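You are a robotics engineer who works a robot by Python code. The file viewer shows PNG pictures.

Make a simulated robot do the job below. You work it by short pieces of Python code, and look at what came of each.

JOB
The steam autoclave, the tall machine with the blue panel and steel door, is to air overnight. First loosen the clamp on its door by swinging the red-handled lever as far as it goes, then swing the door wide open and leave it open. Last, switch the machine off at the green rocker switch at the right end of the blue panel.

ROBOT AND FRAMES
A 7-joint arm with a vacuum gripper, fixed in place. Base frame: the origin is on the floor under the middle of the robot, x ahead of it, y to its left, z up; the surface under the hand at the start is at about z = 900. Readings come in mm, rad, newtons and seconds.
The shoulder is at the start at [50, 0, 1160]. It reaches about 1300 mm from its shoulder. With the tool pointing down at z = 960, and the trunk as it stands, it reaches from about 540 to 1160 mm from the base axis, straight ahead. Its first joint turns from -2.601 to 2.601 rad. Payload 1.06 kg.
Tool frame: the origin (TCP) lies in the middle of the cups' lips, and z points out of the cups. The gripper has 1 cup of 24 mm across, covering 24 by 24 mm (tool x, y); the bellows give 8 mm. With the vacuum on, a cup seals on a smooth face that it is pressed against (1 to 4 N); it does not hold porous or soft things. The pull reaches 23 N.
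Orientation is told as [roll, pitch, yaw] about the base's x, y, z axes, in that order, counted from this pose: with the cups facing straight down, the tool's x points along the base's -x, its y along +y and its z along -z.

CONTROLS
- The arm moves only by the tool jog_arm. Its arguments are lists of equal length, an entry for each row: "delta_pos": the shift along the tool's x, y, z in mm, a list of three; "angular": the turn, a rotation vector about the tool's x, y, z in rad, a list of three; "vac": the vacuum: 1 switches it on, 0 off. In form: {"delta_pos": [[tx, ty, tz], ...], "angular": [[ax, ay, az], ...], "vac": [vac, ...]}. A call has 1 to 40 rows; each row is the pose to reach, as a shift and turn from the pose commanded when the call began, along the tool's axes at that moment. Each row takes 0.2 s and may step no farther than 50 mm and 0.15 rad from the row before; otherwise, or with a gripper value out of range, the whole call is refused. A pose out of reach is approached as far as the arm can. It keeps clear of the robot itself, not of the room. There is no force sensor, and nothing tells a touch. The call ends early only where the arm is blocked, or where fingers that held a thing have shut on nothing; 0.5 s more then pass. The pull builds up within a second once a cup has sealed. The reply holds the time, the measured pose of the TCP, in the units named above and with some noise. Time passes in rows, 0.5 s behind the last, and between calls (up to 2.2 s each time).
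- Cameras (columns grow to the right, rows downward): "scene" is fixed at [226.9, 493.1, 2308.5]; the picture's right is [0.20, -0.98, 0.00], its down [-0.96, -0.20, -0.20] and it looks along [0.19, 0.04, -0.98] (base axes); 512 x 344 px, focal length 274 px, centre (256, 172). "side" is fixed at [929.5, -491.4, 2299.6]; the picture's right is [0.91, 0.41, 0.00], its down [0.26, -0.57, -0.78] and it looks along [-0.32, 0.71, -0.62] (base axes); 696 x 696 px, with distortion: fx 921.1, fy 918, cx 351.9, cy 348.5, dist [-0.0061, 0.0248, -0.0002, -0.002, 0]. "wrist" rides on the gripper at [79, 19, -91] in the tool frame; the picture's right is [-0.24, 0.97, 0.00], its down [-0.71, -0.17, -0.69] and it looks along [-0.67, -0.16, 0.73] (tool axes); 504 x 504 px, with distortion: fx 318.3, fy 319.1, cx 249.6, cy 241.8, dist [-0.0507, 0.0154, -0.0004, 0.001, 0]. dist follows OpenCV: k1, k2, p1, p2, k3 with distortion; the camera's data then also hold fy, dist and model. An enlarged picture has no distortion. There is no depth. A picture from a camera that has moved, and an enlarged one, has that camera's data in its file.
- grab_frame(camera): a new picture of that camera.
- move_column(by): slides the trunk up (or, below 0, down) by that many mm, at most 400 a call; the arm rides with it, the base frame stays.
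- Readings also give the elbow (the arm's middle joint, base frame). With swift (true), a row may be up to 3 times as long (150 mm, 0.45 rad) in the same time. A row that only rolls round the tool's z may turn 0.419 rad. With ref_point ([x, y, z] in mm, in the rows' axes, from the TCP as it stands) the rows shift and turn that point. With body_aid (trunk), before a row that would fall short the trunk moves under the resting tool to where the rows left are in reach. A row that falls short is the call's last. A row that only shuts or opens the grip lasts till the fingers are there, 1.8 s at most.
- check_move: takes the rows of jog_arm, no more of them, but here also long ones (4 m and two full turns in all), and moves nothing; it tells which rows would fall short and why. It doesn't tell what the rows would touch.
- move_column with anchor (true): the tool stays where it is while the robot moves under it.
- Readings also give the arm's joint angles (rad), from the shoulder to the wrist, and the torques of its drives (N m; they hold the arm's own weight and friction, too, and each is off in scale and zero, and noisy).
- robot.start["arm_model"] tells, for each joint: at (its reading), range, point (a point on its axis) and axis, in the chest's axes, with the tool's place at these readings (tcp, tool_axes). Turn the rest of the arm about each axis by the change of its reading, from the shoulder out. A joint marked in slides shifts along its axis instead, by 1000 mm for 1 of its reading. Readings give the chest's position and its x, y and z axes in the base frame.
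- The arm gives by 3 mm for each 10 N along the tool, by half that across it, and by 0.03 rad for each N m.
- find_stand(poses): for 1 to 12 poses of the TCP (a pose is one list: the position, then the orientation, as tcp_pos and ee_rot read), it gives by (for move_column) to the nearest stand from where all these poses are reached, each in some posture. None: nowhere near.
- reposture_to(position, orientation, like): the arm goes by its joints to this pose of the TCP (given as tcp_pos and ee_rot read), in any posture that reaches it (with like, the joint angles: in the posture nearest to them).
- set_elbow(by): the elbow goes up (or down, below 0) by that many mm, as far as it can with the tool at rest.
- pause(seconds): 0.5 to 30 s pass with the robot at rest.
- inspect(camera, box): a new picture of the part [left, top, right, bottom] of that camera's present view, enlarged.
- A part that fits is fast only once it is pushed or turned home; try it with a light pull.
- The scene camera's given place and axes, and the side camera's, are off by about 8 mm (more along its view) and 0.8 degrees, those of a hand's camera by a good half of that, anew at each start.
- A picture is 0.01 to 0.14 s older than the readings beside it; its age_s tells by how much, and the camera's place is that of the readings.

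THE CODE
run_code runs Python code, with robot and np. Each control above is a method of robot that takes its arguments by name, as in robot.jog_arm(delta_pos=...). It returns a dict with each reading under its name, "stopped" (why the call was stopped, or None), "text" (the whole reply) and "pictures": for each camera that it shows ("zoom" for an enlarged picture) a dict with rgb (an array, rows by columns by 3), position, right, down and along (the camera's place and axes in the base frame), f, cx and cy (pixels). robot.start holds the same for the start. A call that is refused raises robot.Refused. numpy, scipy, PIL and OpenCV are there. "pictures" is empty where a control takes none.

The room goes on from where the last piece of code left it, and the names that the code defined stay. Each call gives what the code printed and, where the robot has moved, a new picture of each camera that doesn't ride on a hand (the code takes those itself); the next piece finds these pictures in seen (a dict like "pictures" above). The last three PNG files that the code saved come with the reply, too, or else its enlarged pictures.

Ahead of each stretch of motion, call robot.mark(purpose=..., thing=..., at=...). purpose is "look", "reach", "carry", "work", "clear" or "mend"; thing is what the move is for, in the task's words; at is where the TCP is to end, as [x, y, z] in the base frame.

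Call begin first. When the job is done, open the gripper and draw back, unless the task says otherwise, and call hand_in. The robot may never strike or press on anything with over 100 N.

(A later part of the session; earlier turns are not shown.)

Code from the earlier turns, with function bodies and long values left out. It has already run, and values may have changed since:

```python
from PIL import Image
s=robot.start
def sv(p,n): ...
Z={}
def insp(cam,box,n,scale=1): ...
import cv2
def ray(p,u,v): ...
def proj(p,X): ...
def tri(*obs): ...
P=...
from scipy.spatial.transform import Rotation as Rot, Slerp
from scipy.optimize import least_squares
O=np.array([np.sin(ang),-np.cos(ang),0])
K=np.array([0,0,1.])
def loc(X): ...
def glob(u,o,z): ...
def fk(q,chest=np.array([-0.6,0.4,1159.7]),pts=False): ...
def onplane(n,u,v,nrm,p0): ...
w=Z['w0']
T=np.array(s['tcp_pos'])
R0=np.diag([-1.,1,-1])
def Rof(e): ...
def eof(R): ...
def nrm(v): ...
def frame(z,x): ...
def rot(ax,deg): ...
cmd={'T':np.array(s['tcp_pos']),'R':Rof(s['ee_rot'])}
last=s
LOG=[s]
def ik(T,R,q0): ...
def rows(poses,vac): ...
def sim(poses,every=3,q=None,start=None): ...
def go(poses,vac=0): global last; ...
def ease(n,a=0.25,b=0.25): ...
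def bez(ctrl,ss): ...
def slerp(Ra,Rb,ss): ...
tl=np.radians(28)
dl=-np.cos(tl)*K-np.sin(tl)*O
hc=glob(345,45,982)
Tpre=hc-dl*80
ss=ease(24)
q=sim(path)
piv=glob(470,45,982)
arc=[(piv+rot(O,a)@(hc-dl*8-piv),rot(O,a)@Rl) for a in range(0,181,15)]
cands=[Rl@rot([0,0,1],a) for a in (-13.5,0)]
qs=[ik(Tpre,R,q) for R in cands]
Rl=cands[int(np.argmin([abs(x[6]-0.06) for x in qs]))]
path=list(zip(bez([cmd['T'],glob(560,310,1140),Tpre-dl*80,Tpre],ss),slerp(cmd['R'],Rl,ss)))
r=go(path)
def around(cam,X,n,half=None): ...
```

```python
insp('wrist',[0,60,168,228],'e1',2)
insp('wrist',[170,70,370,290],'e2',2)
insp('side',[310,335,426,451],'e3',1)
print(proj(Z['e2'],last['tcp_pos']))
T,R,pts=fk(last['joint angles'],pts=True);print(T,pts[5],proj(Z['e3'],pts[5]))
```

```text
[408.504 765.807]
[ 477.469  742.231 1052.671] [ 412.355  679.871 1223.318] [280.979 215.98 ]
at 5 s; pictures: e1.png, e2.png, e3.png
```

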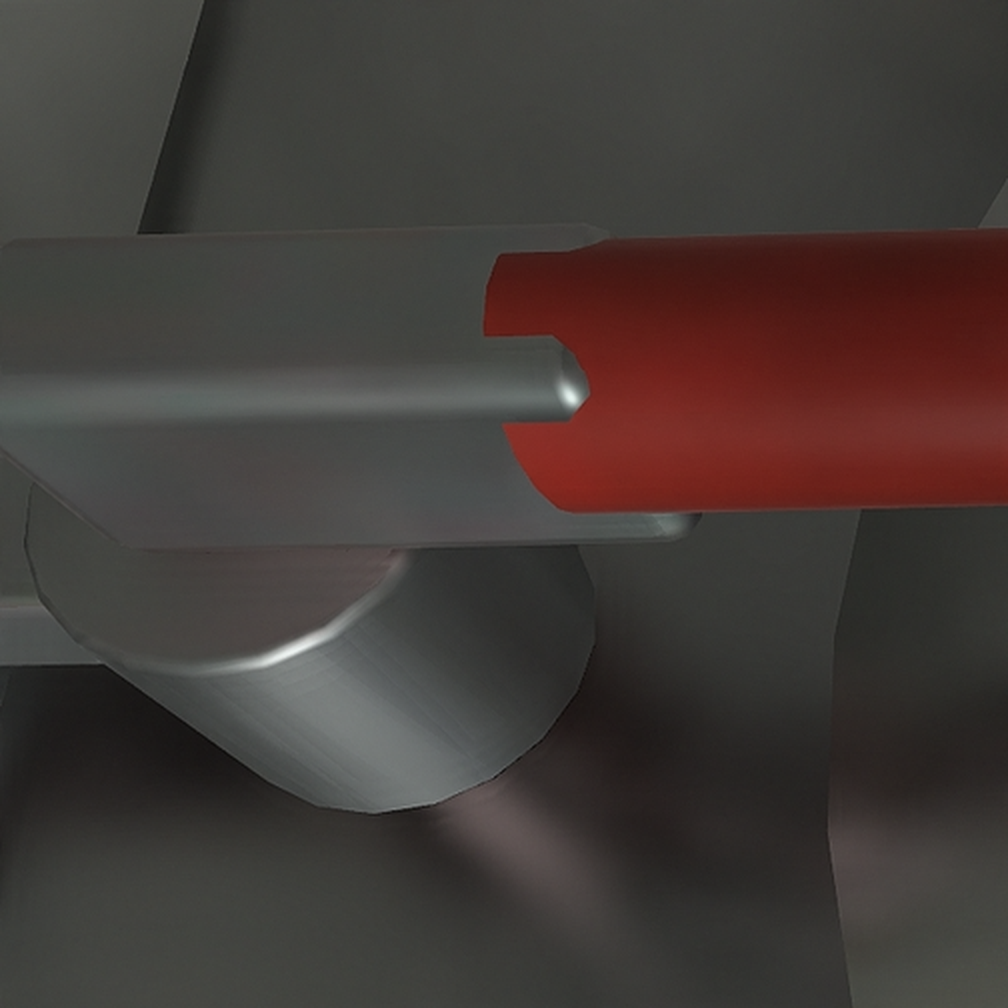

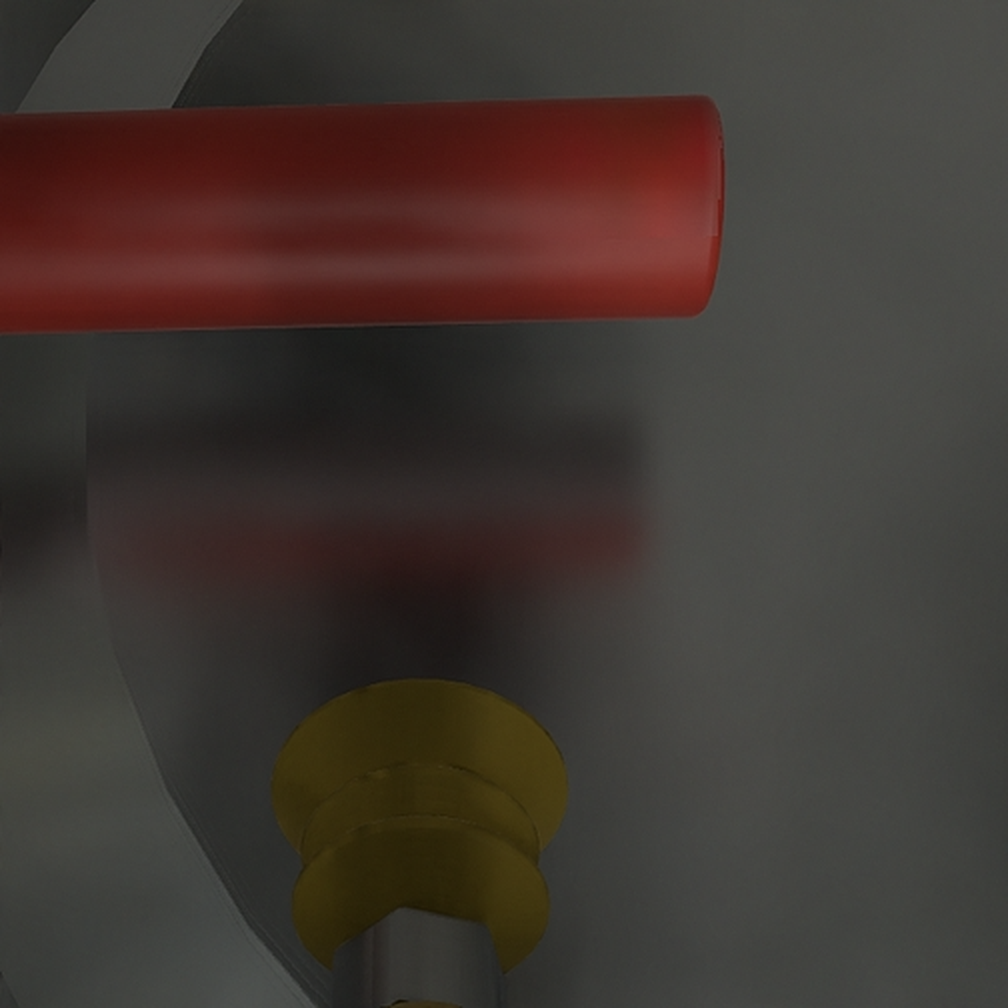

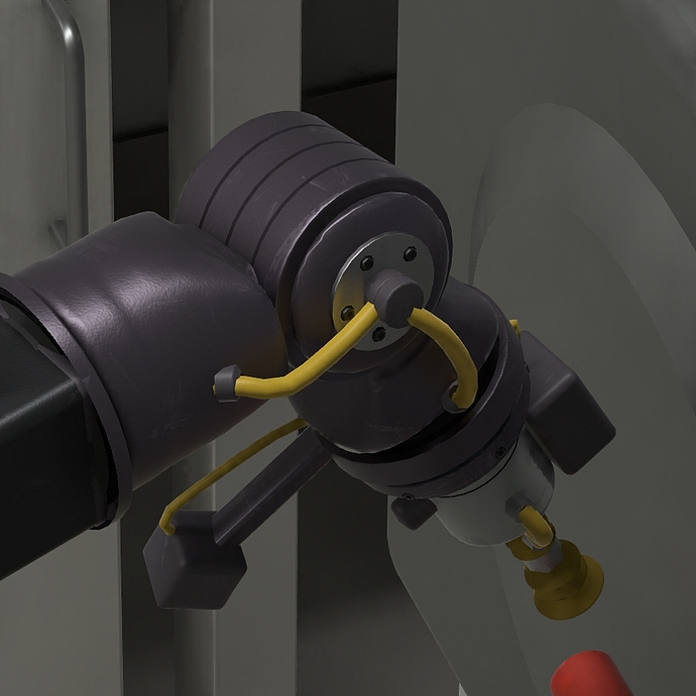

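```python
def camof(p):
    for c in('scene','side'):
        if np.allclose(p['position'],s['pictures'][c]['position'],atol=0.2): return c
    return 'wrist'
CAL={c:np.zeros(6) for c in('scene','side','wrist')}
def corr(p,cal=None):
    x=(cal or CAL)[camof(p)];M=np.column_stack([p['right'],p['down'],p['along']]);q=dict(p)
    q['position']=p['position']+M@x[:3];M2=M@Rot.from_rotvec(x[3:]).as_matrix()
    q['right'],q['down'],q['along']=M2.T;return q
TP={k:list(v) for k,v in P.items() if k not in('red_tip','pan_bl','knob','pan_tr','pan_br')}
TP['blk_ol'].append(('e1',575,390))
TP['blk_il']=[('e1',688,530),('a2',154,126),('a1',504,341)]
TP['tip']=[('e2',707,206),('a1',291,504),('d2',383,467)]
TP['top_o']=[('c2',366,328),('c3',470,195)];TP['top_i']=[('c2',430,309),('c3',430,140)]
T1=np.array(last['tcp_pos']);rr=Z['e2']['right']
KN=[(np.array(s['tcp_pos']),('c1',140,523),1.),(T1,('d2',371,385),1.),(T1,('e2',420,797),0.5),(T1+12*rr,('e2',568,797),0.3),(T1-12*rr,('e2',272,797),0.3)]
insp('side',[150,600,246,696],'f1',1);insp('scene',[190,235,276,293],'f2',2)
```

```text
at 5 s; pictures: f1.png, f2.png
```

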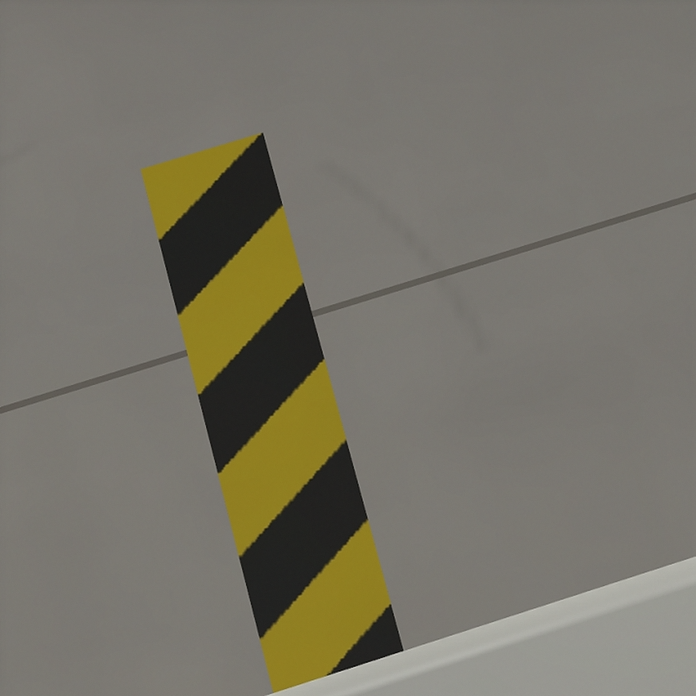

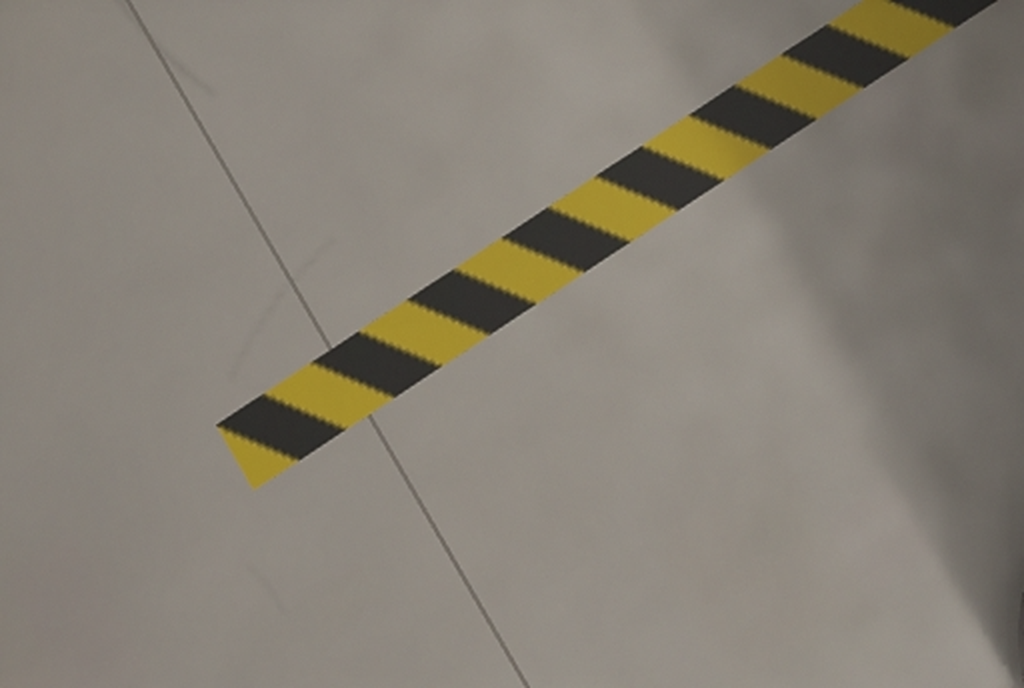

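```python
TP['tape1']=[('f1',263,133),('f2',217,425)];TP['tape2']=[('f1',141,169),('f2',254,490)]
Z['sc0']=s['pictures']['scene']
def resid(p,u,v,X):
    o,d=ray(p,u,v);e=(X-o)-d*((X-o)@d);return np.array([e@p['right'],e@p['down']])
def BA():
    names=list(TP);X0=np.array([tri(*TP[k])[0] for k in names])
    sig=np.r_[[6,6,9,.01,.01,.01]*2,[3,3,4,.006,.006,.006]]
    def f(x):
        cal={c:x[6*i:6*i+6]*sig[6*i:6*i+6] for i,c in enumerate(('scene','side','wrist'))}
        X=dict(zip(names,x[18:].reshape(-1,3)));cc={}
        def C(n):
            if n not in cc: cc[n]=corr(Z[n],cal)
            return cc[n]
        r=[x[:18]]
        for k in names:
            for n,u,v in TP[k]: r.append(resid(C(n),u,v,X[k])/0.8)
        for Xk,(n,u,v),sg in KN: r.append(resid(C(n),u,v,Xk)/sg)
        r.append([X['tape1'][2]/2,X['tape2'][2]/2,(X['D_r'][2]-X['D_l'][2])/2,*((X['hinge_top']-X['hinge_low'])[:2]/2)])
        return np.concatenate(r)
    so=least_squares(f,np.r_[np.zeros(18),X0.ravel()],loss='soft_l1',f_scale=2)
    for i,c in enumerate(('scene','side','wrist')): CAL[c]=so.x[6*i:6*i+6]*sig[6*i:6*i+6]
    print('cost',so.cost,len(so.fun),CAL)
    return dict(zip(names,so.x[18:].reshape(-1,3)))
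XS=BA()
for k,X in XS.items(): print(k,X,loc(X))
def tric(*obs):
    A=np.zeros((3,3));b=np.zeros(3);rs=[ray(corr(Z[n]),u,v) for n,u,v in obs]
    for o,d in rs:
        M=np.eye(3)-np.outer(d,d);A+=M;b+=M@o
    X=np.linalg.solve(A,b)
    return X,[round(float(np.linalg.norm(np.cross(X-o,d))),1) for o,d in rs]
def onplane(n,u,v,nr,p0):
    o,d=ray(corr(Z[n]),u,v); return o+d*((np.array(p0)-o)@nr)/(d@nr)
for a,b in[('D_l','D_r'),('bolt_hi','bolt_ti'),('lip_ol','lip_or'),('stop_bl','stop_br')]:
    d=XS[b]-XS[a];print(a,np.degrees(np.arctan2(d[1],d[0])))
a=onplane('a3',236,93,K,XS['seam']);b=onplane('b1',500,490,K,XS['seam']);d=b-a;print('seam',a,b,np.degrees(np.arctan2(d[1],d[0])))
a=onplane('f2',254,490,K,[0,0,0]);b=onplane('f2',997,0,K,[0,0,0]);d=b-a;print('tape',a,b,np.degrees(np.arctan2(d[1],d[0])))
a=onplane('f2',128,0,K,[0,0,0]);b=onplane('f2',527,687,K,[0,0,0]);d=b-a;print('floorline',np.degrees(np.arctan2(d[1],d[0]))+90)
```

```text
cost 21.844597145534117 163 {'scene': array([-1.075,  3.672, 10.702,  0.   , -0.001, -0.011]), 'side': array([ 1.736, -0.754,  5.519,  0.005, -0.005, -0.001]), 'wrist': array([-0.727, -2.462,  2.727,  0.001, -0.002,  0.004])}
lip_ol [640.261 609.411 997.59 ] [553.989  58.325 997.59 ]
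lip_il [651.484 619.737 998.353] [554.197  43.076 998.353]
lip_ir [683.658 586.719 999.521] [600.294  42.386 999.521]
lip_or [672.877 576.047 999.675] [600.64   57.552 999.675]
kb_l [714.55  682.433 958.572] [551.976 -45.823 958.572]
bolt_hi [616.808 675.809 985.901] [489.632  29.745 985.901]
bolt_ho [610.083 668.98  985.633] [489.973  39.323 985.633]
bolt_ti [687.88  604.885 985.506] [589.996  26.836 985.506]
blk_or [583.017 657.821 983.434] [479.484  66.656 983.434]
blk_ir [597.38  671.839 982.994] [479.167  46.588 982.994]
blk_ol [544.287 696.714 982.973] [424.615  68.073 982.973]
D_r [557.98  755.819 784.294] [391.078  17.514 784.294]
D_l [446.536 871.601 783.866] [230.382  18.934 783.866]
hinge_top [ 295.435 1039.034 1154.277] [   4.91    13.679 1154.277]
hinge_low [ 294.113 1038.927  885.145] [  4.08   14.713 885.145]
stop [ 646.141  772.868 1316.651] [ 439.266  -58.256 1316.651]
swO [ 726.756  697.848 1347.588] [ 549.163  -65.283 1347.588]
swI [ 729.927  701.435 1356.138] [ 548.735  -70.052 1356.138]
bez_tl [ 730.528  715.902 1364.098] [ 538.637  -80.429 1364.098]
bez_tr [ 745.519  700.958 1363.67 ] [ 559.795  -81.054 1363.67 ]
seam [ 688.976  715.16  1259.99 ] [ 510.626  -49.729 1259.99 ]
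start_tl [ 647.445  803.791 1379.597] [ 417.693  -80.45  1379.597]
start_br [ 672.082  768.473 1358.943] [ 460.282  -74.084 1358.943]
stop_bl [ 629.393  785.973 1305.421] [ 418.236  -55.092 1305.421]
stop_br [ 660.359  756.562 1304.575] [ 460.881  -57.383 1304.575]
blk_il [558.089 711.667 982.558] [423.232  47.771 982.558]
tip [471.052 781.95  976.295] [312.365  62.719 976.295]
top_o [ 659.022  682.588 1195.54 ] [ 513.711   -5.585 1195.54 ]
top_i [ 674.841  700.553 1194.826] [ 511.527  -29.422 1194.826]
tape1 [-191.707  790.061   -0.196] [-148.902  538.69    -0.196]
tape2 [-226.95   755.361   -0.14 ] [-147.905  588.138   -0.14 ]
D_l -46.09377952538322
bolt_hi -44.94020288624854
lip_ol -45.65018553979582
stop_bl -43.524818750365895
seam [ 377.54 1029.96 1259.99] [ 689.507  715.506 1259.99 ] -45.22749333269326
tape [-226.663  755.549    0.   ] [193.414 334.287   0.   ] -45.080745750409136
floorline -45.18611188443049
at 5 s; pictures: none, as the robot has not moved
```

```python
ang=np.radians(-45.3)
U=np.array([np.cos(ang),np.sin(ang),0]);O=np.array([np.sin(ang),-np.cos(ang),0]);H=np.array([294.8,1039,0.])
for k,X in XS.items(): print(k,loc(X).round(1))
print('tcp',loc(last['tcp_pos']))
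base=[('e1',595,610),('e1',575,695),('e1',500,778),('e1',440,803),('e1',375,813),('e1',320,805),('a2',290,157),('a2',315,180),('a2',331,225),('a2',333,265),('a1',519,245),('a1',535,218),('a1',565,199),('a1',595,193)]
front=[('e1',25,540),('e1',45,605),('e1',100,657),('e1',215,670),('e1',300,648),('e1',375,595),('a2',205,179),('a2',230,207),('a2',244,260),('a2',243,308)]
def f(x):
    r=[]
    for L,oo in((base,x[3]),(front,x[4])):
        for n,u,v in L:
            l=loc(onplane(n,u,v,O,glob(0,oo,0)));r.append(np.hypot(l[0]-x[0],l[2]-x[1])-x[2])
    return r
so=least_squares(f,[468,973,22,0,28],loss='soft_l1');print(so.x,so.fun.round(1))
for nm,(n,u,v),oo in [('domeR',('w1',138,195),0),('domeT',('w1',400,436),0),('domeinR',('w1',180,190),14),('domeinT',('w1',430,374),14),('domeinB',('w1',390,4),14),('domeR',('a1',464,295),0),('domeinR',('a1',415,355),14),('domeinR2',('c2',48,560),14)]:
    print(nm,loc(onplane(n,u,v,O,glob(0,oo,0))))
```

```text
lip_ol [548.3  56.6 997.6]
lip_il [548.9  41.4 998.4]
lip_ir [595.   41.7 999.5]
lip_or [595.   56.9 999.7]
kb_l [548.7 -47.6 958.6]
bolt_hi [484.7  26.6 985.9]
bolt_ho [484.8  36.2 985.6]
bolt_ti [585.1  26.  985.5]
blk_or [473.7  63.3 983.4]
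blk_ir [473.8  43.2 983. ]
blk_ol [418.8  63.4 983. ]
D_r [386.4  12.1 784.3]
D_l [225.7   9.9 783.9]
hinge_top [   0.4   -0.5 1154.3]
hinge_low [ -0.4   0.5 885.1]
stop [ 436.3  -62.5 1316.7]
swO [ 546.3  -67.1 1347.6]
swI [ 546.   -71.8 1356.1]
bez_tl [ 536.1  -82.5 1364.1]
bez_tr [ 557.3  -82.6 1363.7]
seam [ 507.4  -52.4 1260. ]
start_tl [ 415.2  -85.2 1379.6]
start_br [ 457.7  -77.9 1358.9]
stop_bl [ 415.2  -59.9 1305.4]
stop_br [ 457.9  -61.2 1304.6]
blk_il [417.9  43.1 982.6]
tip [306.7  55.5 976.3]
top_o [ 509.5   -8.2 1195.5]
top_i [ 507.9  -32.1 1194.8]
tape1 [-165.3  520.9   -0.2]
tape2 [-165.4  570.4   -0.1]
tcp [ 339.962   77.276 1053.   ]
[473.606 967.881  22.109  -1.591  31.384] [  0.4  -0.3  -0.3  -0.7  -0.7  -0.4  20.5   2.9  -9.9  -1.6  14.7  -5.8 -17.6   1.1   0.   -0.    0.5   0.3   0.6   0.3  16.2  -0.6 -13.8   2.7]
domeR [418.001   0.    991.009]
domeT [ 264.481    0.    1134.616]
domeinR [385.63  14.   995.6 ]
domeinT [ 250.449   14.    1103.466]
domeinB [228.465  14.    830.922]
domeR [417.084   0.    925.543]
domeinR [384.75   14.    932.339]
domeinR2 [367.489  14.    972.813]
at 5 s; pictures: none, as the robot has not moved
```

```python
th=np.linspace(0,2*np.pi,1440)
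def f(x):
    r=[]
    for L,oo in((base,x[3]),(front,x[4])):
        C=glob(x[0],oo,x[1])+x[2]*(np.cos(th)[:,None]*U+np.sin(th)[:,None]*K)
        for n,u,v in L:
            o,d=ray(corr(Z[n]),u,v);r.append(np.linalg.norm(np.cross(C-o,d),axis=1).min())
    return r
so=least_squares(f,[466,973,20,4,35],loss='soft_l1',diff_step=1e-4);print(so.x,so.fun.round(1))
def overlay(n,curves,out):
    p=corr(Z[n]);sc=p.get('scale',1);im=cv2.resize(p['rgb'],None,fx=sc,fy=sc).copy()
    for C in curves:
        pts=np.array([proj(p,X) for X in C]).round().astype(np.int32);cv2.polylines(im,[pts],False,(0,255,255),1)
    Image.fromarray(im).save(out)
x=so.x
def circ(u,o,z,r): return glob(u,o,z)+r*(np.cos(th[::20])[:,None]*U+np.sin(th[::20])[:,None]*K)
cv=[circ(x[0],x[3],x[1],x[2]),circ(x[0],x[4],x[1],x[2]),[glob(x[0],0,x[1]),glob(x[0],63,x[1])],[glob(x[0],53.5,x[1]),glob(307,53.5,x[1])]]
overlay('e1',cv,'o1.png');overlay('a2',cv,'o2.png');overlay('a1',cv,'o3.png')
```

```text
[465.832 974.521  21.118   9.782  40.146] [0.2 0.1 0.1 0.2 0.2 0.2 0.6 0.1 0.1 0.7 0.2 1.3 1.  0.5 0.1 0.1 0.5 0.2 0.3 0.  0.2 0.2 0.8 0.3]
at 5 s; pictures: o1.png, o2.png, o3.png
```

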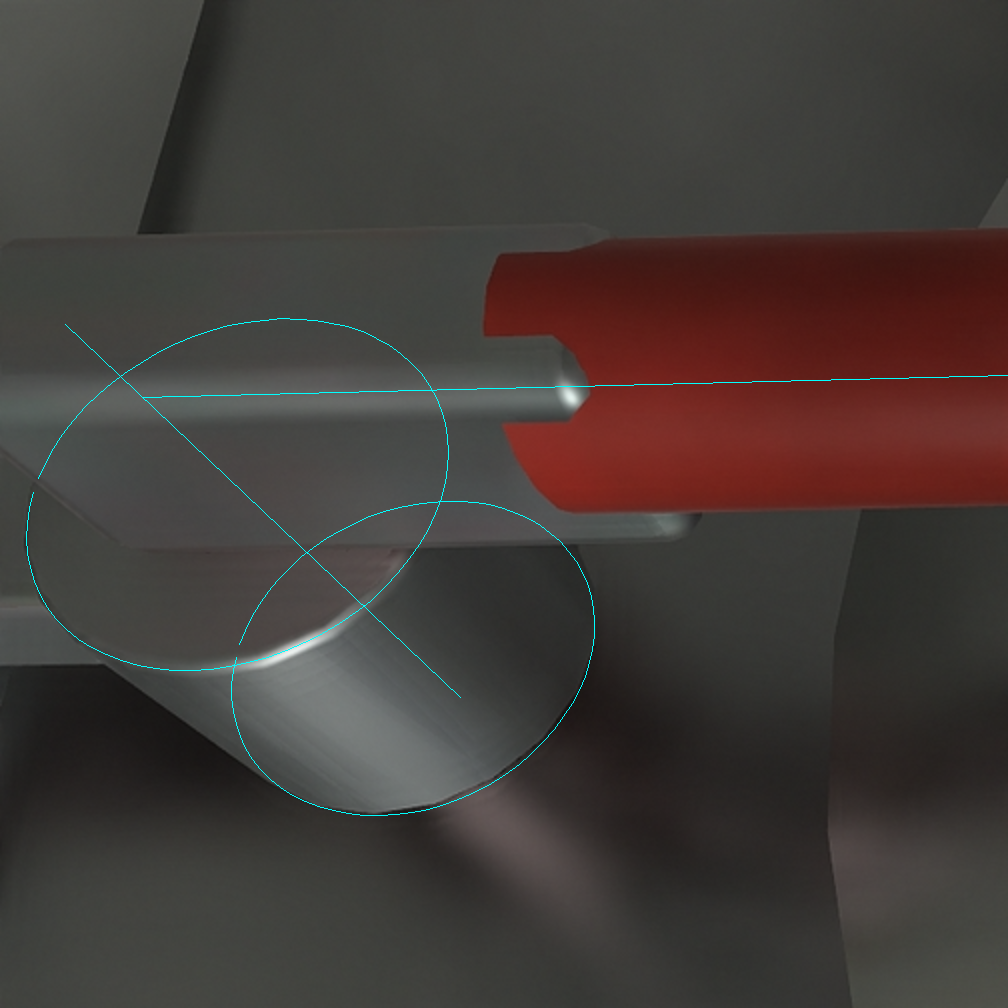

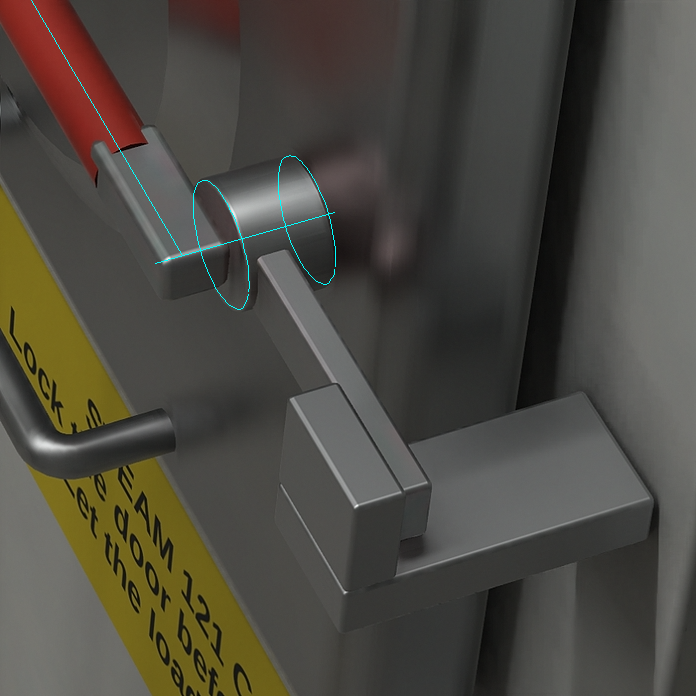

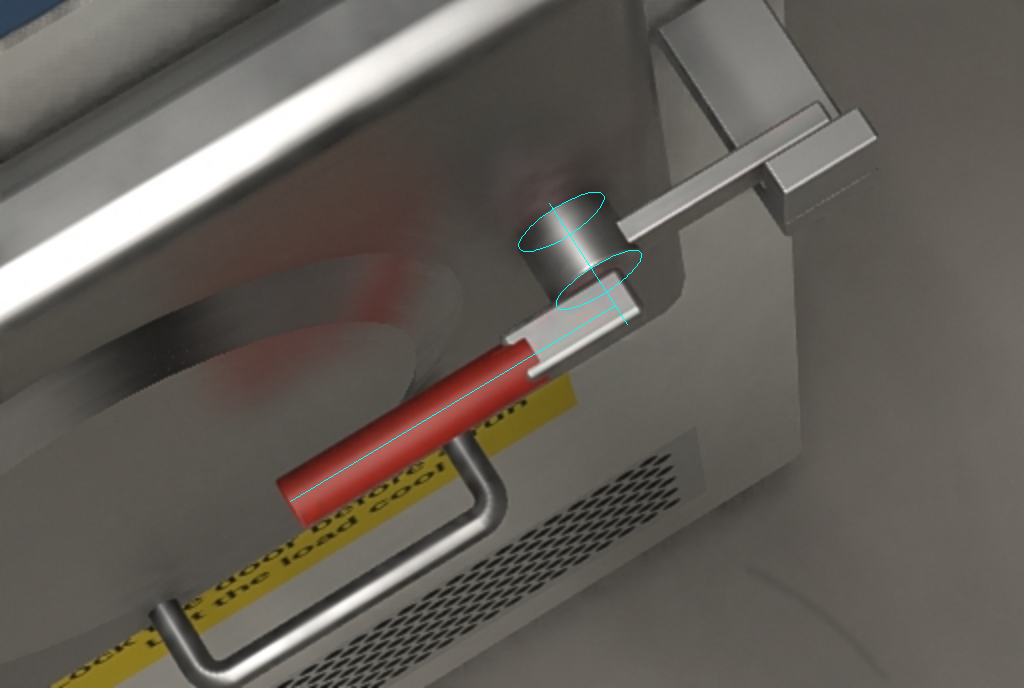

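```python
X,e=tric(('e3',612,430),('d1',497,262));print('box corner in tool',Rof(last['ee_rot']).T@(X-np.array(last['tcp_pos'])),e)
dl=-np.cos(tl)*K-np.sin(tl)*O
Rl=frame(dl,O)@rot([0,0,1],-13.5)
piv=glob(465.8,54.5,974.8);hc=glob(336,54.5,974.8)
def lev(a,back=7): Q=rot(O,a); return (piv+Q@(hc-dl*back-piv),Q@Rl)
T0=cmd['T'];Tc=lev(0)[0]
path=[(T0+(Tc-T0)*f,R) for f,R in zip([.08,.3,.58,.8,.93,1.0],slerp(cmd['R'],Rl,[.2,.5,.8,1,1,1]))]+[lev(2.5),lev(5),lev(7)]
sim(path)
robot.mark(purpose='work',thing='red-handled lever',at=lev(90)[0].tolist())
r=go(path)
Z['w2']=robot.grab_frame(camera='wrist')['pictures']['wrist']; sv(Z['w2'],'w2.png')
insp('side',[350,400,530,580],'g2')
```

```text
box corner in tool [-40.223 -14.7   -57.439] [0.0, 0.0]
0 tcp [ 339.   75. 1047.] wr [ 337.  165. 1217.] cam [ 337.  189. 1089.] q [-1.08  1.64  0.2   0.1  -0.16 -1.18  0.11]
3 tcp [337.  61. 995.] wr [ 337.  152. 1166.] cam [ 337.  176. 1038.] q [-1.08  1.58  0.2   0.1  -0.15 -1.11  0.09]
6 tcp [336.  58. 975.] wr [ 328.  148. 1146.] cam [ 334.  172. 1017.] q [-1.08  1.55  0.21  0.11 -0.2  -1.1   0.11]
8 tcp [336.  58. 965.] wr [ 315.  148. 1134.] cam [ 331.  172. 1007.] q [-1.1   1.54  0.21  0.11 -0.28 -1.12  0.12]
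max step 20.7 0.044
t: 7.4
tcp_pos: [489.1, 756.8, 967.3]
ee_rot: [-0.247, -0.442, 1.099]
joint angles: [-1.1, 1.541, 0.206, 0.11, -0.278, -1.115, 0.124]
joint torques: [0.19, 20.87, 1.47, -1.7, -0.31, 0.62, 0.21]
elbow: [368.5, 617.4, 1140.4]
joints allow a turn about the tool's z of: [2.793, -3.142]
trunk travel left (down, up): [-655.0, 55.0]
chest position: [-1.0, 0.3, 1159.7]
chest axes: [[1.0, 0.0001, 0.0003], [-0.0001, 1.0, 0.0001], [-0.0003, -0.0001, 1.0]]
stopped None
err tool [ 1.607 -0.952 -3.024] [-0.005 -0.002  0.004]
at 7 s; pictures: scene, side, w2.png, g2.png
```

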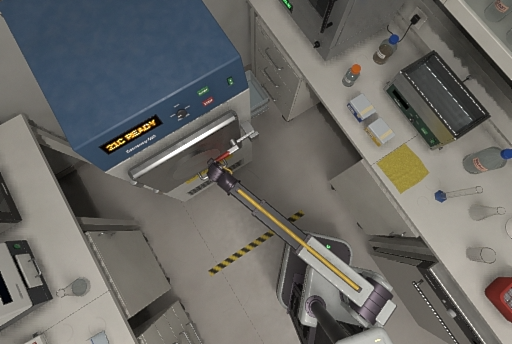

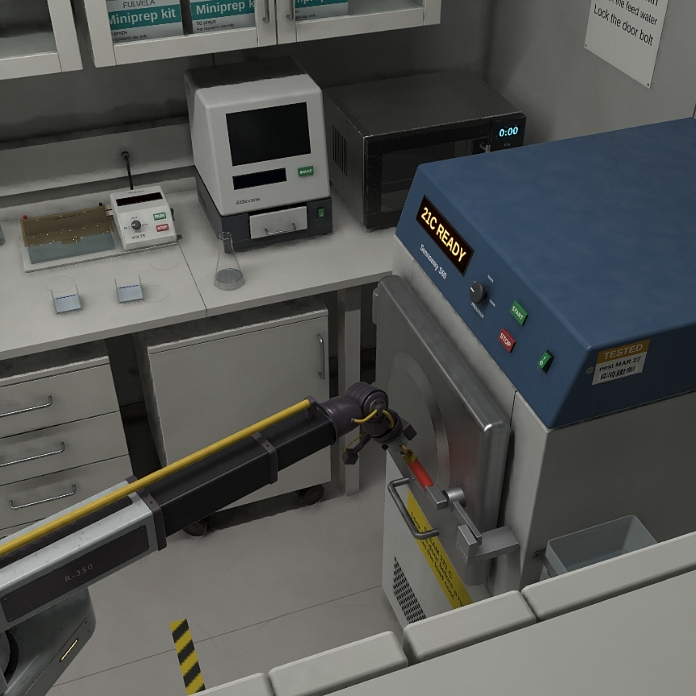

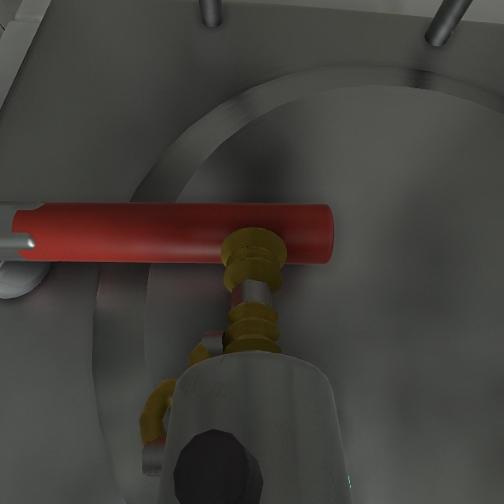

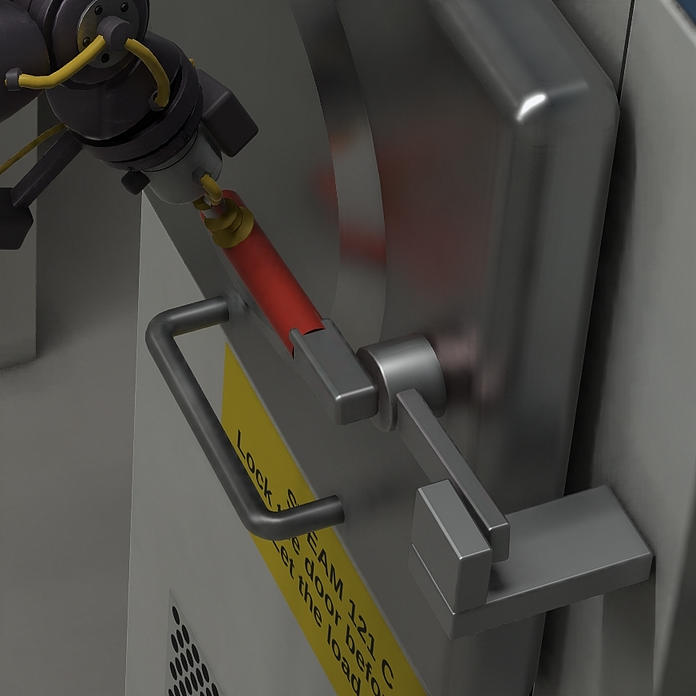

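```python
path=[lev(7+59*f) for f in ease(12,0.2,0.25)]
sim(path,4)
r=go(path)
Z['w3']=robot.grab_frame(camera='wrist')['pictures']['wrist']; sv(Z['w3'],'w3.png')
insp('side',[350,400,530,580],'g3')
```

```text
0 tcp [337.  58. 961.] wr [ 310.  148. 1129.] cam [ 330.  172. 1003.] q [-1.11  1.53  0.21  0.11 -0.31 -1.12  0.13]
4 tcp [352.  58. 913.] wr [ 263.  148. 1058.] cam [330. 172. 949.] q [-1.16  1.45  0.22  0.12 -0.7  -1.21  0.18]
8 tcp [386.  58. 872.] wr [247. 148. 971.] cam [351. 172. 897.] q [-1.18  1.34  0.23  0.13 -1.07 -1.3   0.19]
11 tcp [407.  58. 859.] wr [252. 148. 928.] cam [369. 172. 876.] q [-1.17  1.3   0.23  0.14 -1.25 -1.35  0.18]
max step 13.3 0.103
t: 10.1
tcp_pos: [536.8, 708.3, 860.9]
ee_rot: [-1.202, 0.025, 1.324]
joint angles: [-1.176, 1.295, 0.23, 0.14, -1.246, -1.351, 0.187]
joint torques: [2.69, 21.97, -8.12, -8.26, -0.65, 0.17, 0.13]
elbow: [327.6, 666.1, 954.0]
joints allow a turn about the tool's z of: [2.793, -3.142]
trunk travel left (down, up): [-655.0, 55.0]
chest position: [-1.0, 0.4, 1159.7]
chest axes: [[1.0, 0.0001, 0.0003], [-0.0001, 1.0, -0.0001], [-0.0003, 0.0001, 1.0]]
stopped None
err tool [ 1.412 -0.826 -3.773] [-0.001 -0.007  0.   ]
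at 10 s; pictures: scene, side, w3.png, g3.png
```

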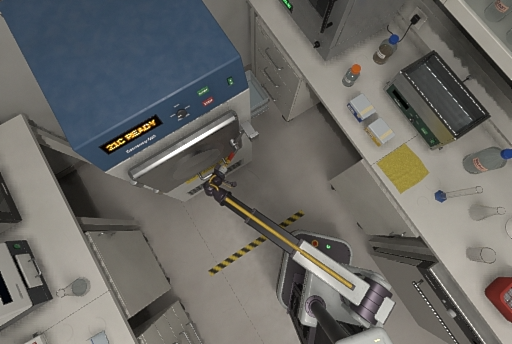

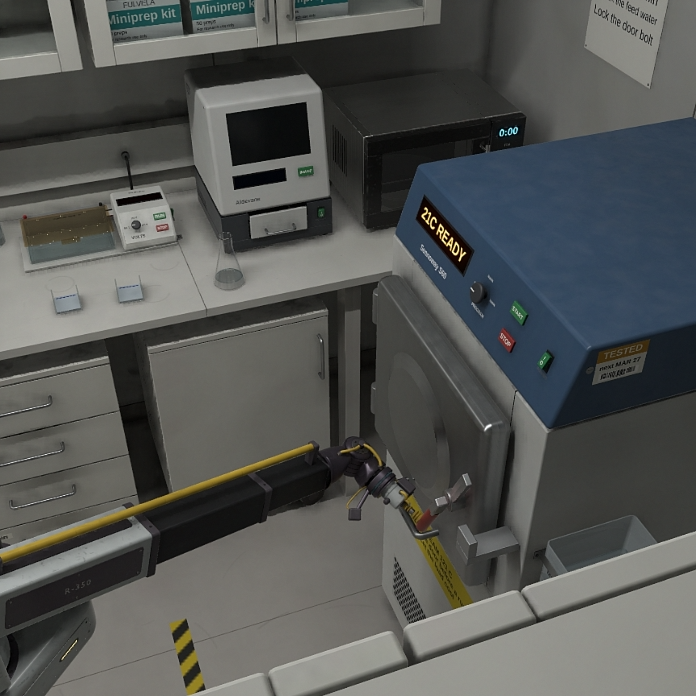

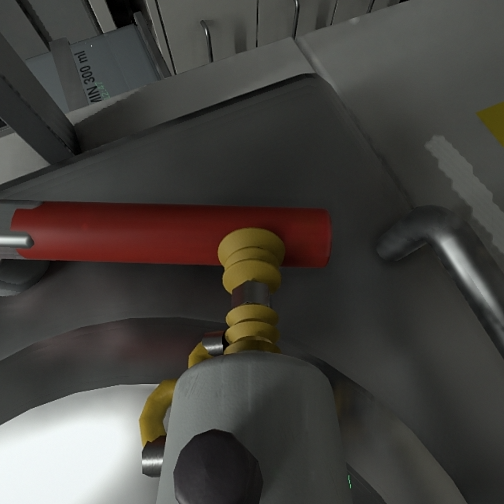

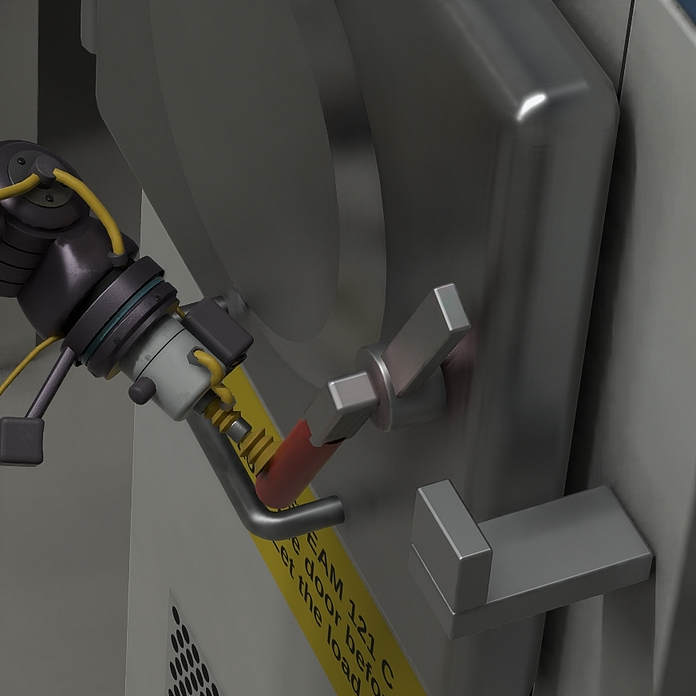

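```python
a0=66
def errz(): return (cmd['R'].T@(np.array(last['tcp_pos'])-cmd['T']))[2]
for a1 in (74,82,90,97):
    r=go([lev(a0+(a1-a0)*f) for f in (0.5,1)]);a0=a1
    if r['stopped'] or errz()<-6.5: break
print('cmd angle',a0)
Z['w4']=robot.grab_frame(camera='wrist')['pictures']['wrist']; sv(Z['w4'],'w4.png')
insp('side',[400,450,516,566],'g4');insp('scene',[185,122,271,180],'g5',2)
```

```text
t: 11.0
tcp_pos: [551.0, 698.1, 852.2]
ee_rot: [-1.32, 0.101, 1.311]
joint angles: [-1.166, 1.262, 0.234, 0.143, -1.367, -1.384, 0.169]
joint torques: [3.93, 23.3, -9.0, -9.4, -0.76, -0.02, -0.03]
elbow: [332.8, 663.8, 929.9]
joints allow a turn about the tool's z of: [2.793, -3.142]
trunk travel left (down, up): [-655.0, 55.0]
chest position: [-1.0, 0.6, 1159.7]
chest axes: [[1.0, 0.0002, 0.0003], [-0.0002, 1.0, -0.0003], [-0.0003, 0.0003, 1.0]]
stopped None
err tool [-0.83  -0.22  -1.388] [-0.004 -0.    -0.002]
t: 12.0
tcp_pos: [557.5, 688.1, 850.2]
ee_rot: [-1.446, 0.17, 1.303]
joint angles: [-1.157, 1.232, 0.236, 0.145, -1.492, -1.415, 0.155]
joint torques: [13.03, 17.99, -6.61, -6.43, 0.26, 0.17, 0.17]
elbow: [337.7, 657.5, 907.1]
joints allow a turn about the tool's z of: [2.793, -3.142]
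trunk travel left (down, up): [-655.0, 55.0]
chest position: [-1.6, -0.2, 1158.8]
chest axes: [[1.0, 0.0017, 0.0012], [-0.0017, 1.0, -0.0001], [-0.0012, 0.0001, 1.0]]
stopped None
err tool [-1.095 -2.335 -7.944] [ 0.002 -0.009 -0.003]
cmd angle 82
at 12 s; pictures: scene, side, w4.png, g4.png, g5.png
```

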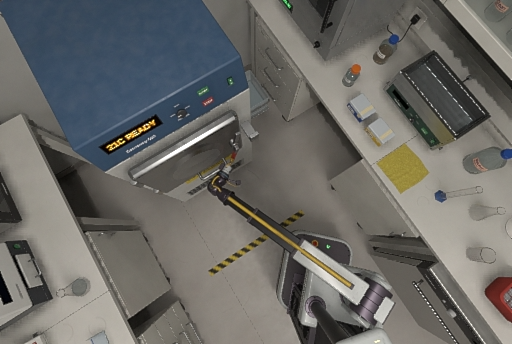

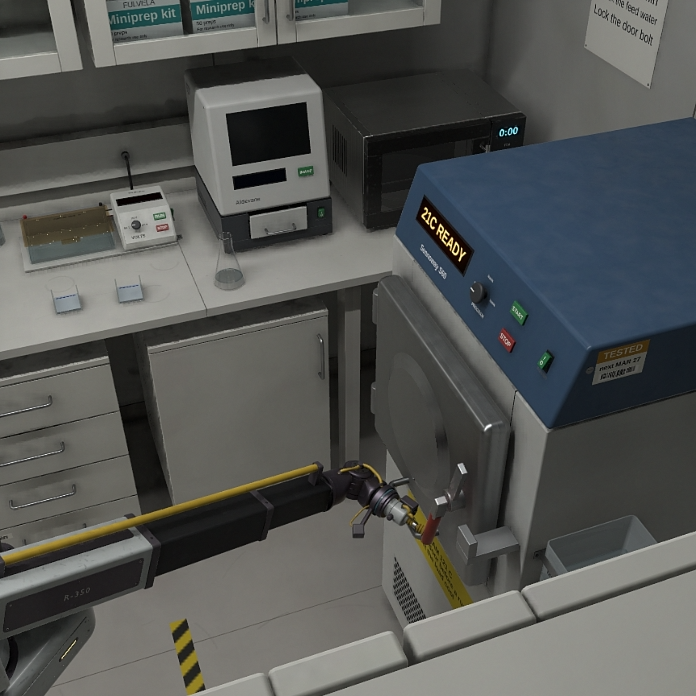

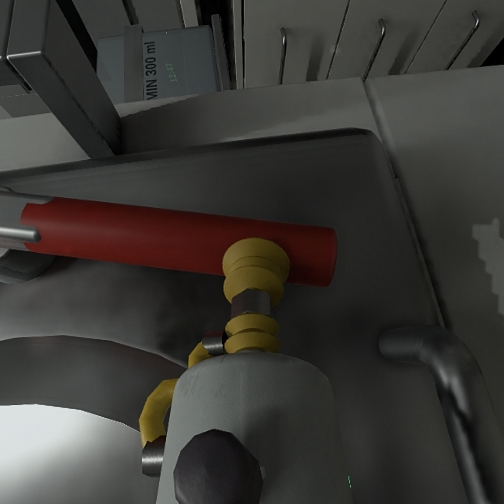

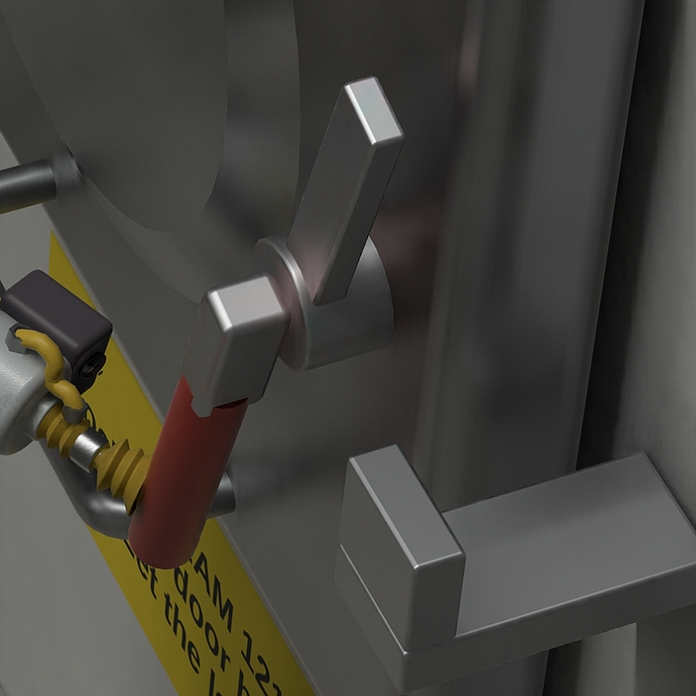

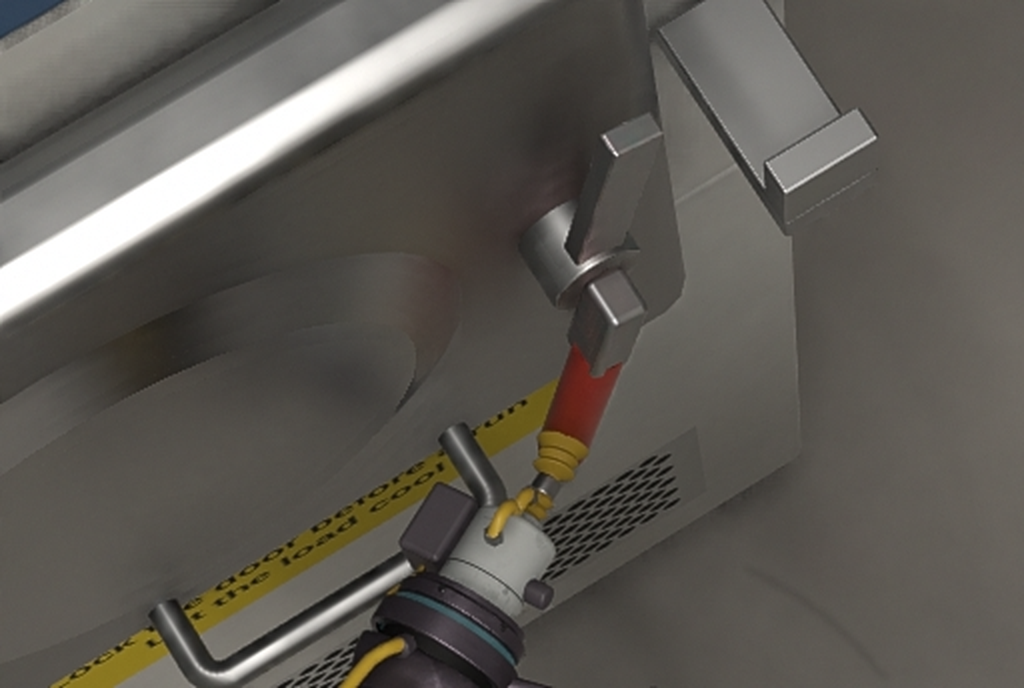

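```python
X,e=tric(('g4',374,110),('g5',632,134));l=loc(X);print(l,e,np.degrees(np.arctan2(l[2]-974.5,l[0]-465.8)))
for n,uv in(('w2',(332,233)),('w3',(329,238)),('w4',(335,257))):
    l=loc(onplane(n,*uv,O,glob(0,54.5,0)));print(n,l,np.degrees(np.arctan2(974.5-l[2],465.8-l[0])),np.hypot(974.5-l[2],465.8-l[0]))
print('tip',[ (loc(a),b) for a,b in [tric(('w4',335,257),('g4',162,543))]])
print('D_r',[ (loc(a),b) for a,b in [tric(('w4',388,343),('w3',388,248),('w2',211,20),('g5',455,432))]])
print('door corner',[ (loc(a),b) for a,b in [tric(('w4',372,131),('w3',318,76))]])
for uv in [(120,158),(365,130)]: print('edge',loc(onplane('w4',*uv,O,glob(0,3,0))))
print('stop?',loc(last['tcp_pos']))
```

```text
[ 496.665   30.811 1089.238] [0.1, 0.1] 74.94353759720248
w2 [306.055  54.5   958.282] 5.796973979287649 160.5660822003715
w3 [395.472  54.5   829.643] 64.10346221186353 161.0266065433595
w4 [423.985  54.5   818.844] 74.96316715193738 161.17450787633763
tip [(array([424.467,  54.963, 818.4  ]), [0.8, 0.8])]
D_r [(array([386.519,  12.562, 788.758]), [1.4, 0.9, 0.7, 0.4])]
door corner [(array([521.577,  -6.904, 753.386]), [0.6, 0.6])]
edge [518.567   3.    921.388]
edge [516.406   3.    763.802]
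stop? [434.201  60.094 850.2  ]
at 12 s; pictures: none, as the robot has not moved
```

```python
insp('side',[340,260,456,376],'h1');insp('side',[340,350,456,466],'h2')
def hcirc(u,o,z,r): return glob(u,o,z)+r*(np.cos(th[::20])[:,None]*U+np.sin(th[::20])[:,None]*O)
cv=[hcirc(0,0,1154,15),hcirc(0,0,885,15)]
overlay('h1',cv,'o1.png');overlay('h2',cv,'o2.png');overlay('a3',cv,'o3.png')
```

```text
at 12 s; pictures: o1.png, o2.png, o3.png
```

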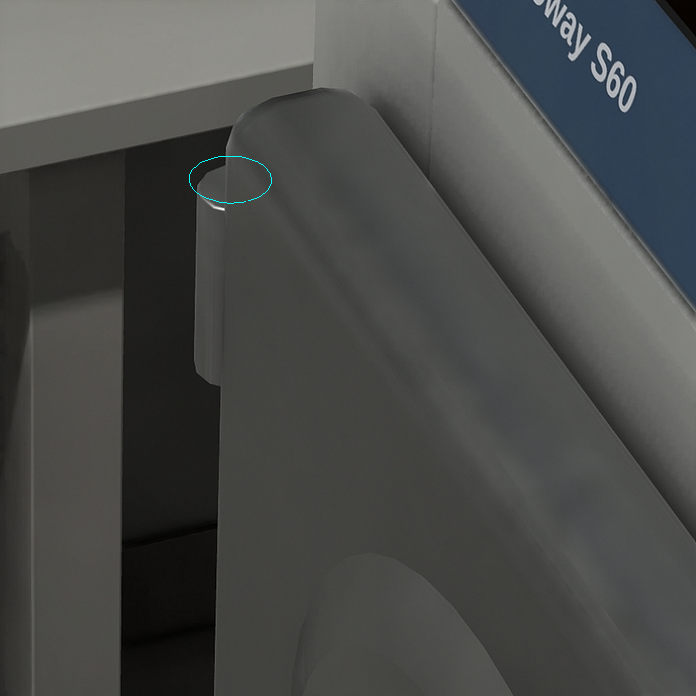

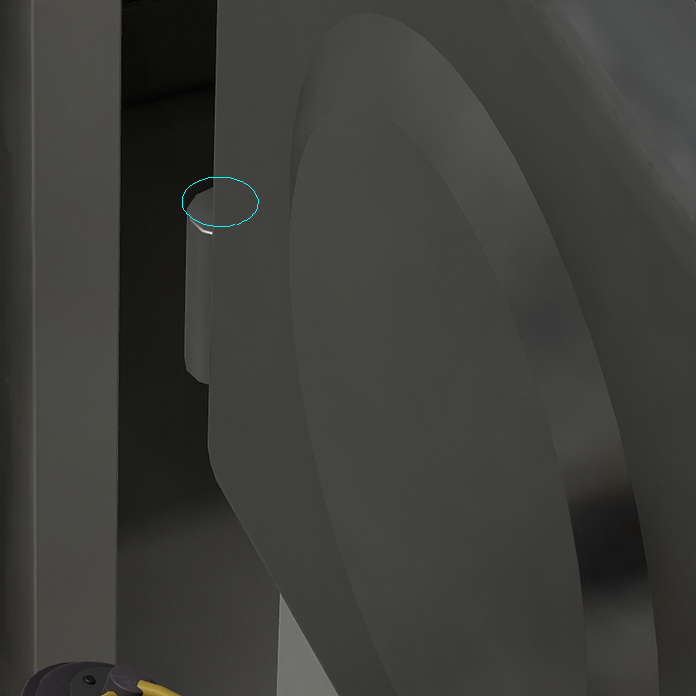

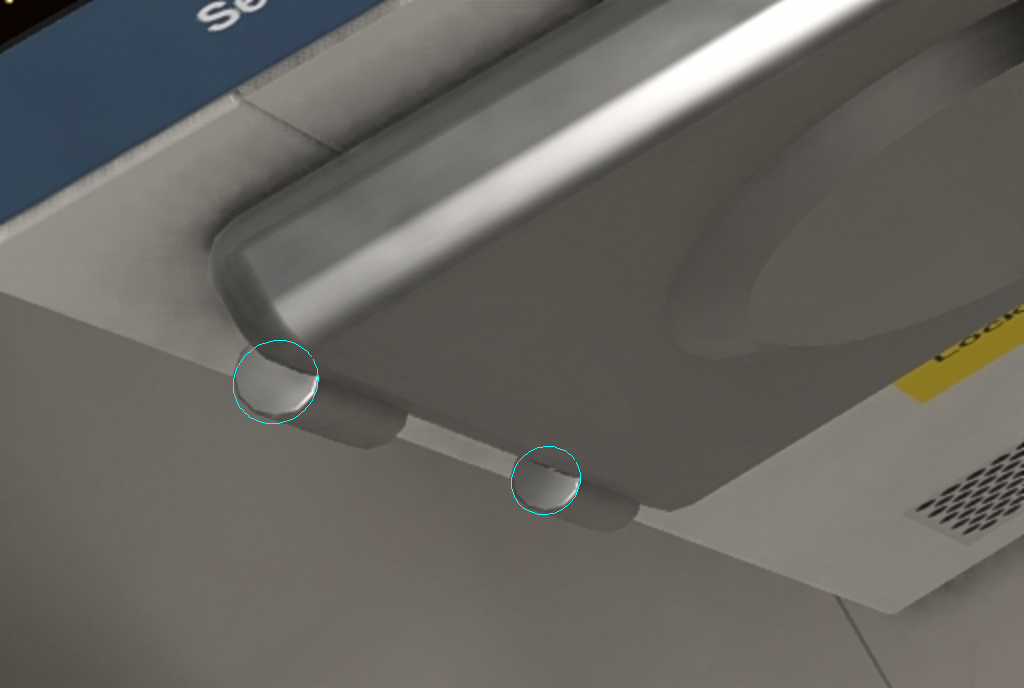

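```python
ha,e1=tric(('h1',237,188),('a3',277,376));hb,e2=tric(('h2',224,210),('a3',546,478));print(loc(ha),e1,loc(hb),e2)
HG=(ha+hb)/2;HG[2]=0;print(HG)
Rd=frame(-O,U)@rot([0,0,1],-13.5)
Td=glob(455,5.5,1156)
T0=cmd['T'];z0=cmd['R'][:,2]
n=17;ss=ease(n,0.3,0.35)
pts=bez([T0,T0-z0*130,glob(380,110,1000),glob(455,150,1170),glob(455,100,1156),glob(455,14,1156)],ss)
sr=np.r_[0,0,ease(n-4,0.3,0.3),1,1]
path=list(zip(pts,slerp(cmd['R'],Rd,sr)))+[(glob(455,9.5,1156),Rd),(Td,Rd)]
q=sim(path,1)
print(robot.check_move(**rows(path,0))['text'])
```

```text
[   0.032   -2.961 1149.367] [0.3, 0.3] [ -0.81   -2.297 879.071] [0.2, 0.2]
[ 296.395 1041.126    0.   ]
0 tcp [437.  60. 848.] wr [268. 151. 872.] cam [395. 175. 854.] q [-1.15  1.23  0.24  0.14 -1.49 -1.42  0.16]
1 tcp [424.  67. 851.] wr [256. 158. 875.] cam [383. 182. 857.] q [-1.17  1.23  0.23  0.14 -1.49 -1.44  0.16]
2 tcp [406.  78. 861.] wr [239. 172. 884.] cam [367. 194. 866.] q [-1.2   1.24  0.23  0.14 -1.49 -1.44  0.15]
3 tcp [390.  91. 882.] wr [229. 195. 903.] cam [357. 208. 886.] q [-1.22  1.26  0.22  0.13 -1.5  -1.41  0.13]
4 tcp [382. 101. 912.] wr [231. 219. 931.] cam [360. 221. 916.] q [-1.23  1.28  0.2   0.11 -1.53 -1.34  0.1 ]
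5 tcp [383. 108. 945.] wr [245. 241. 961.] cam [374. 229. 947.] q [-1.23  1.31  0.19  0.1  -1.57 -1.24  0.07]
6 tcp [388. 113. 977.] wr [265. 260. 991.] cam [392. 235. 979.] q [-1.22  1.34  0.17  0.08 -1.6  -1.13  0.04]
7 tcp [ 396.  116. 1010.] wr [ 289.  276. 1021.] cam [ 413.  237. 1011.] q [-1.19  1.37  0.16  0.07 -1.63 -1.    0.01]
8 tcp [ 406.  118. 1042.] wr [ 316.  288. 1051.] cam [ 436.  236. 1042.] q [-1.16  1.41  0.14  0.05 -1.65 -0.87 -0.02]
9 tcp [ 418.  117. 1074.] wr [ 346.  296. 1080.] cam [ 459.  232. 1074.] q [-1.12  1.45  0.13  0.04 -1.66 -0.73 -0.05]
10 tcp [ 430.  113. 1105.] wr [ 378.  299. 1109.] cam [ 484.  222. 1104.] q [-1.08  1.49  0.12  0.03 -1.65 -0.57 -0.1 ]
11 tcp [ 443.  101. 1133.] wr [ 410.  291. 1136.] cam [ 507.  205. 1133.] q [-1.03  1.53  0.12  0.03 -1.62 -0.42 -0.16]
12 tcp [ 451.   78. 1151.] wr [ 436.  270. 1152.] cam [ 525.  175. 1151.] q [-0.98  1.56  0.13  0.04 -1.59 -0.28 -0.21]
13 tcp [ 454.   52. 1156.] wr [ 450.  245. 1156.] cam [ 534.  144. 1156.] q [-0.95  1.57  0.14  0.05 -1.59 -0.19 -0.22]
14 tcp [ 455.   31. 1156.] wr [ 455.  224. 1156.] cam [ 536.  122. 1156.] q [-0.94  1.57  0.15  0.06 -1.6  -0.16 -0.21]
15 tcp [ 455.   18. 1156.] wr [ 455.  211. 1156.] cam [ 536.  109. 1156.] q [-0.94  1.57  0.16  0.07 -1.6  -0.16 -0.21]
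16 tcp [ 455.   14. 1156.] wr [ 455.  207. 1156.] cam [ 536.  105. 1156.] q [-0.94  1.57  0.16  0.07 -1.6  -0.16 -0.21]
17 tcp [ 455.   10. 1156.] wr [ 455.  203. 1156.] cam [ 536.  100. 1156.] q [-0.94  1.57  0.16  0.07 -1.6  -0.16 -0.21]
18 tcp [ 455.    5. 1156.] wr [ 455.  198. 1156.] cam [ 536.   96. 1156.] q [-0.93  1.57  0.16  0.07 -1.6  -0.15 -0.21]
max step 33.6 0.107
every row is in reach
at 12 s; pictures: scene, side
```

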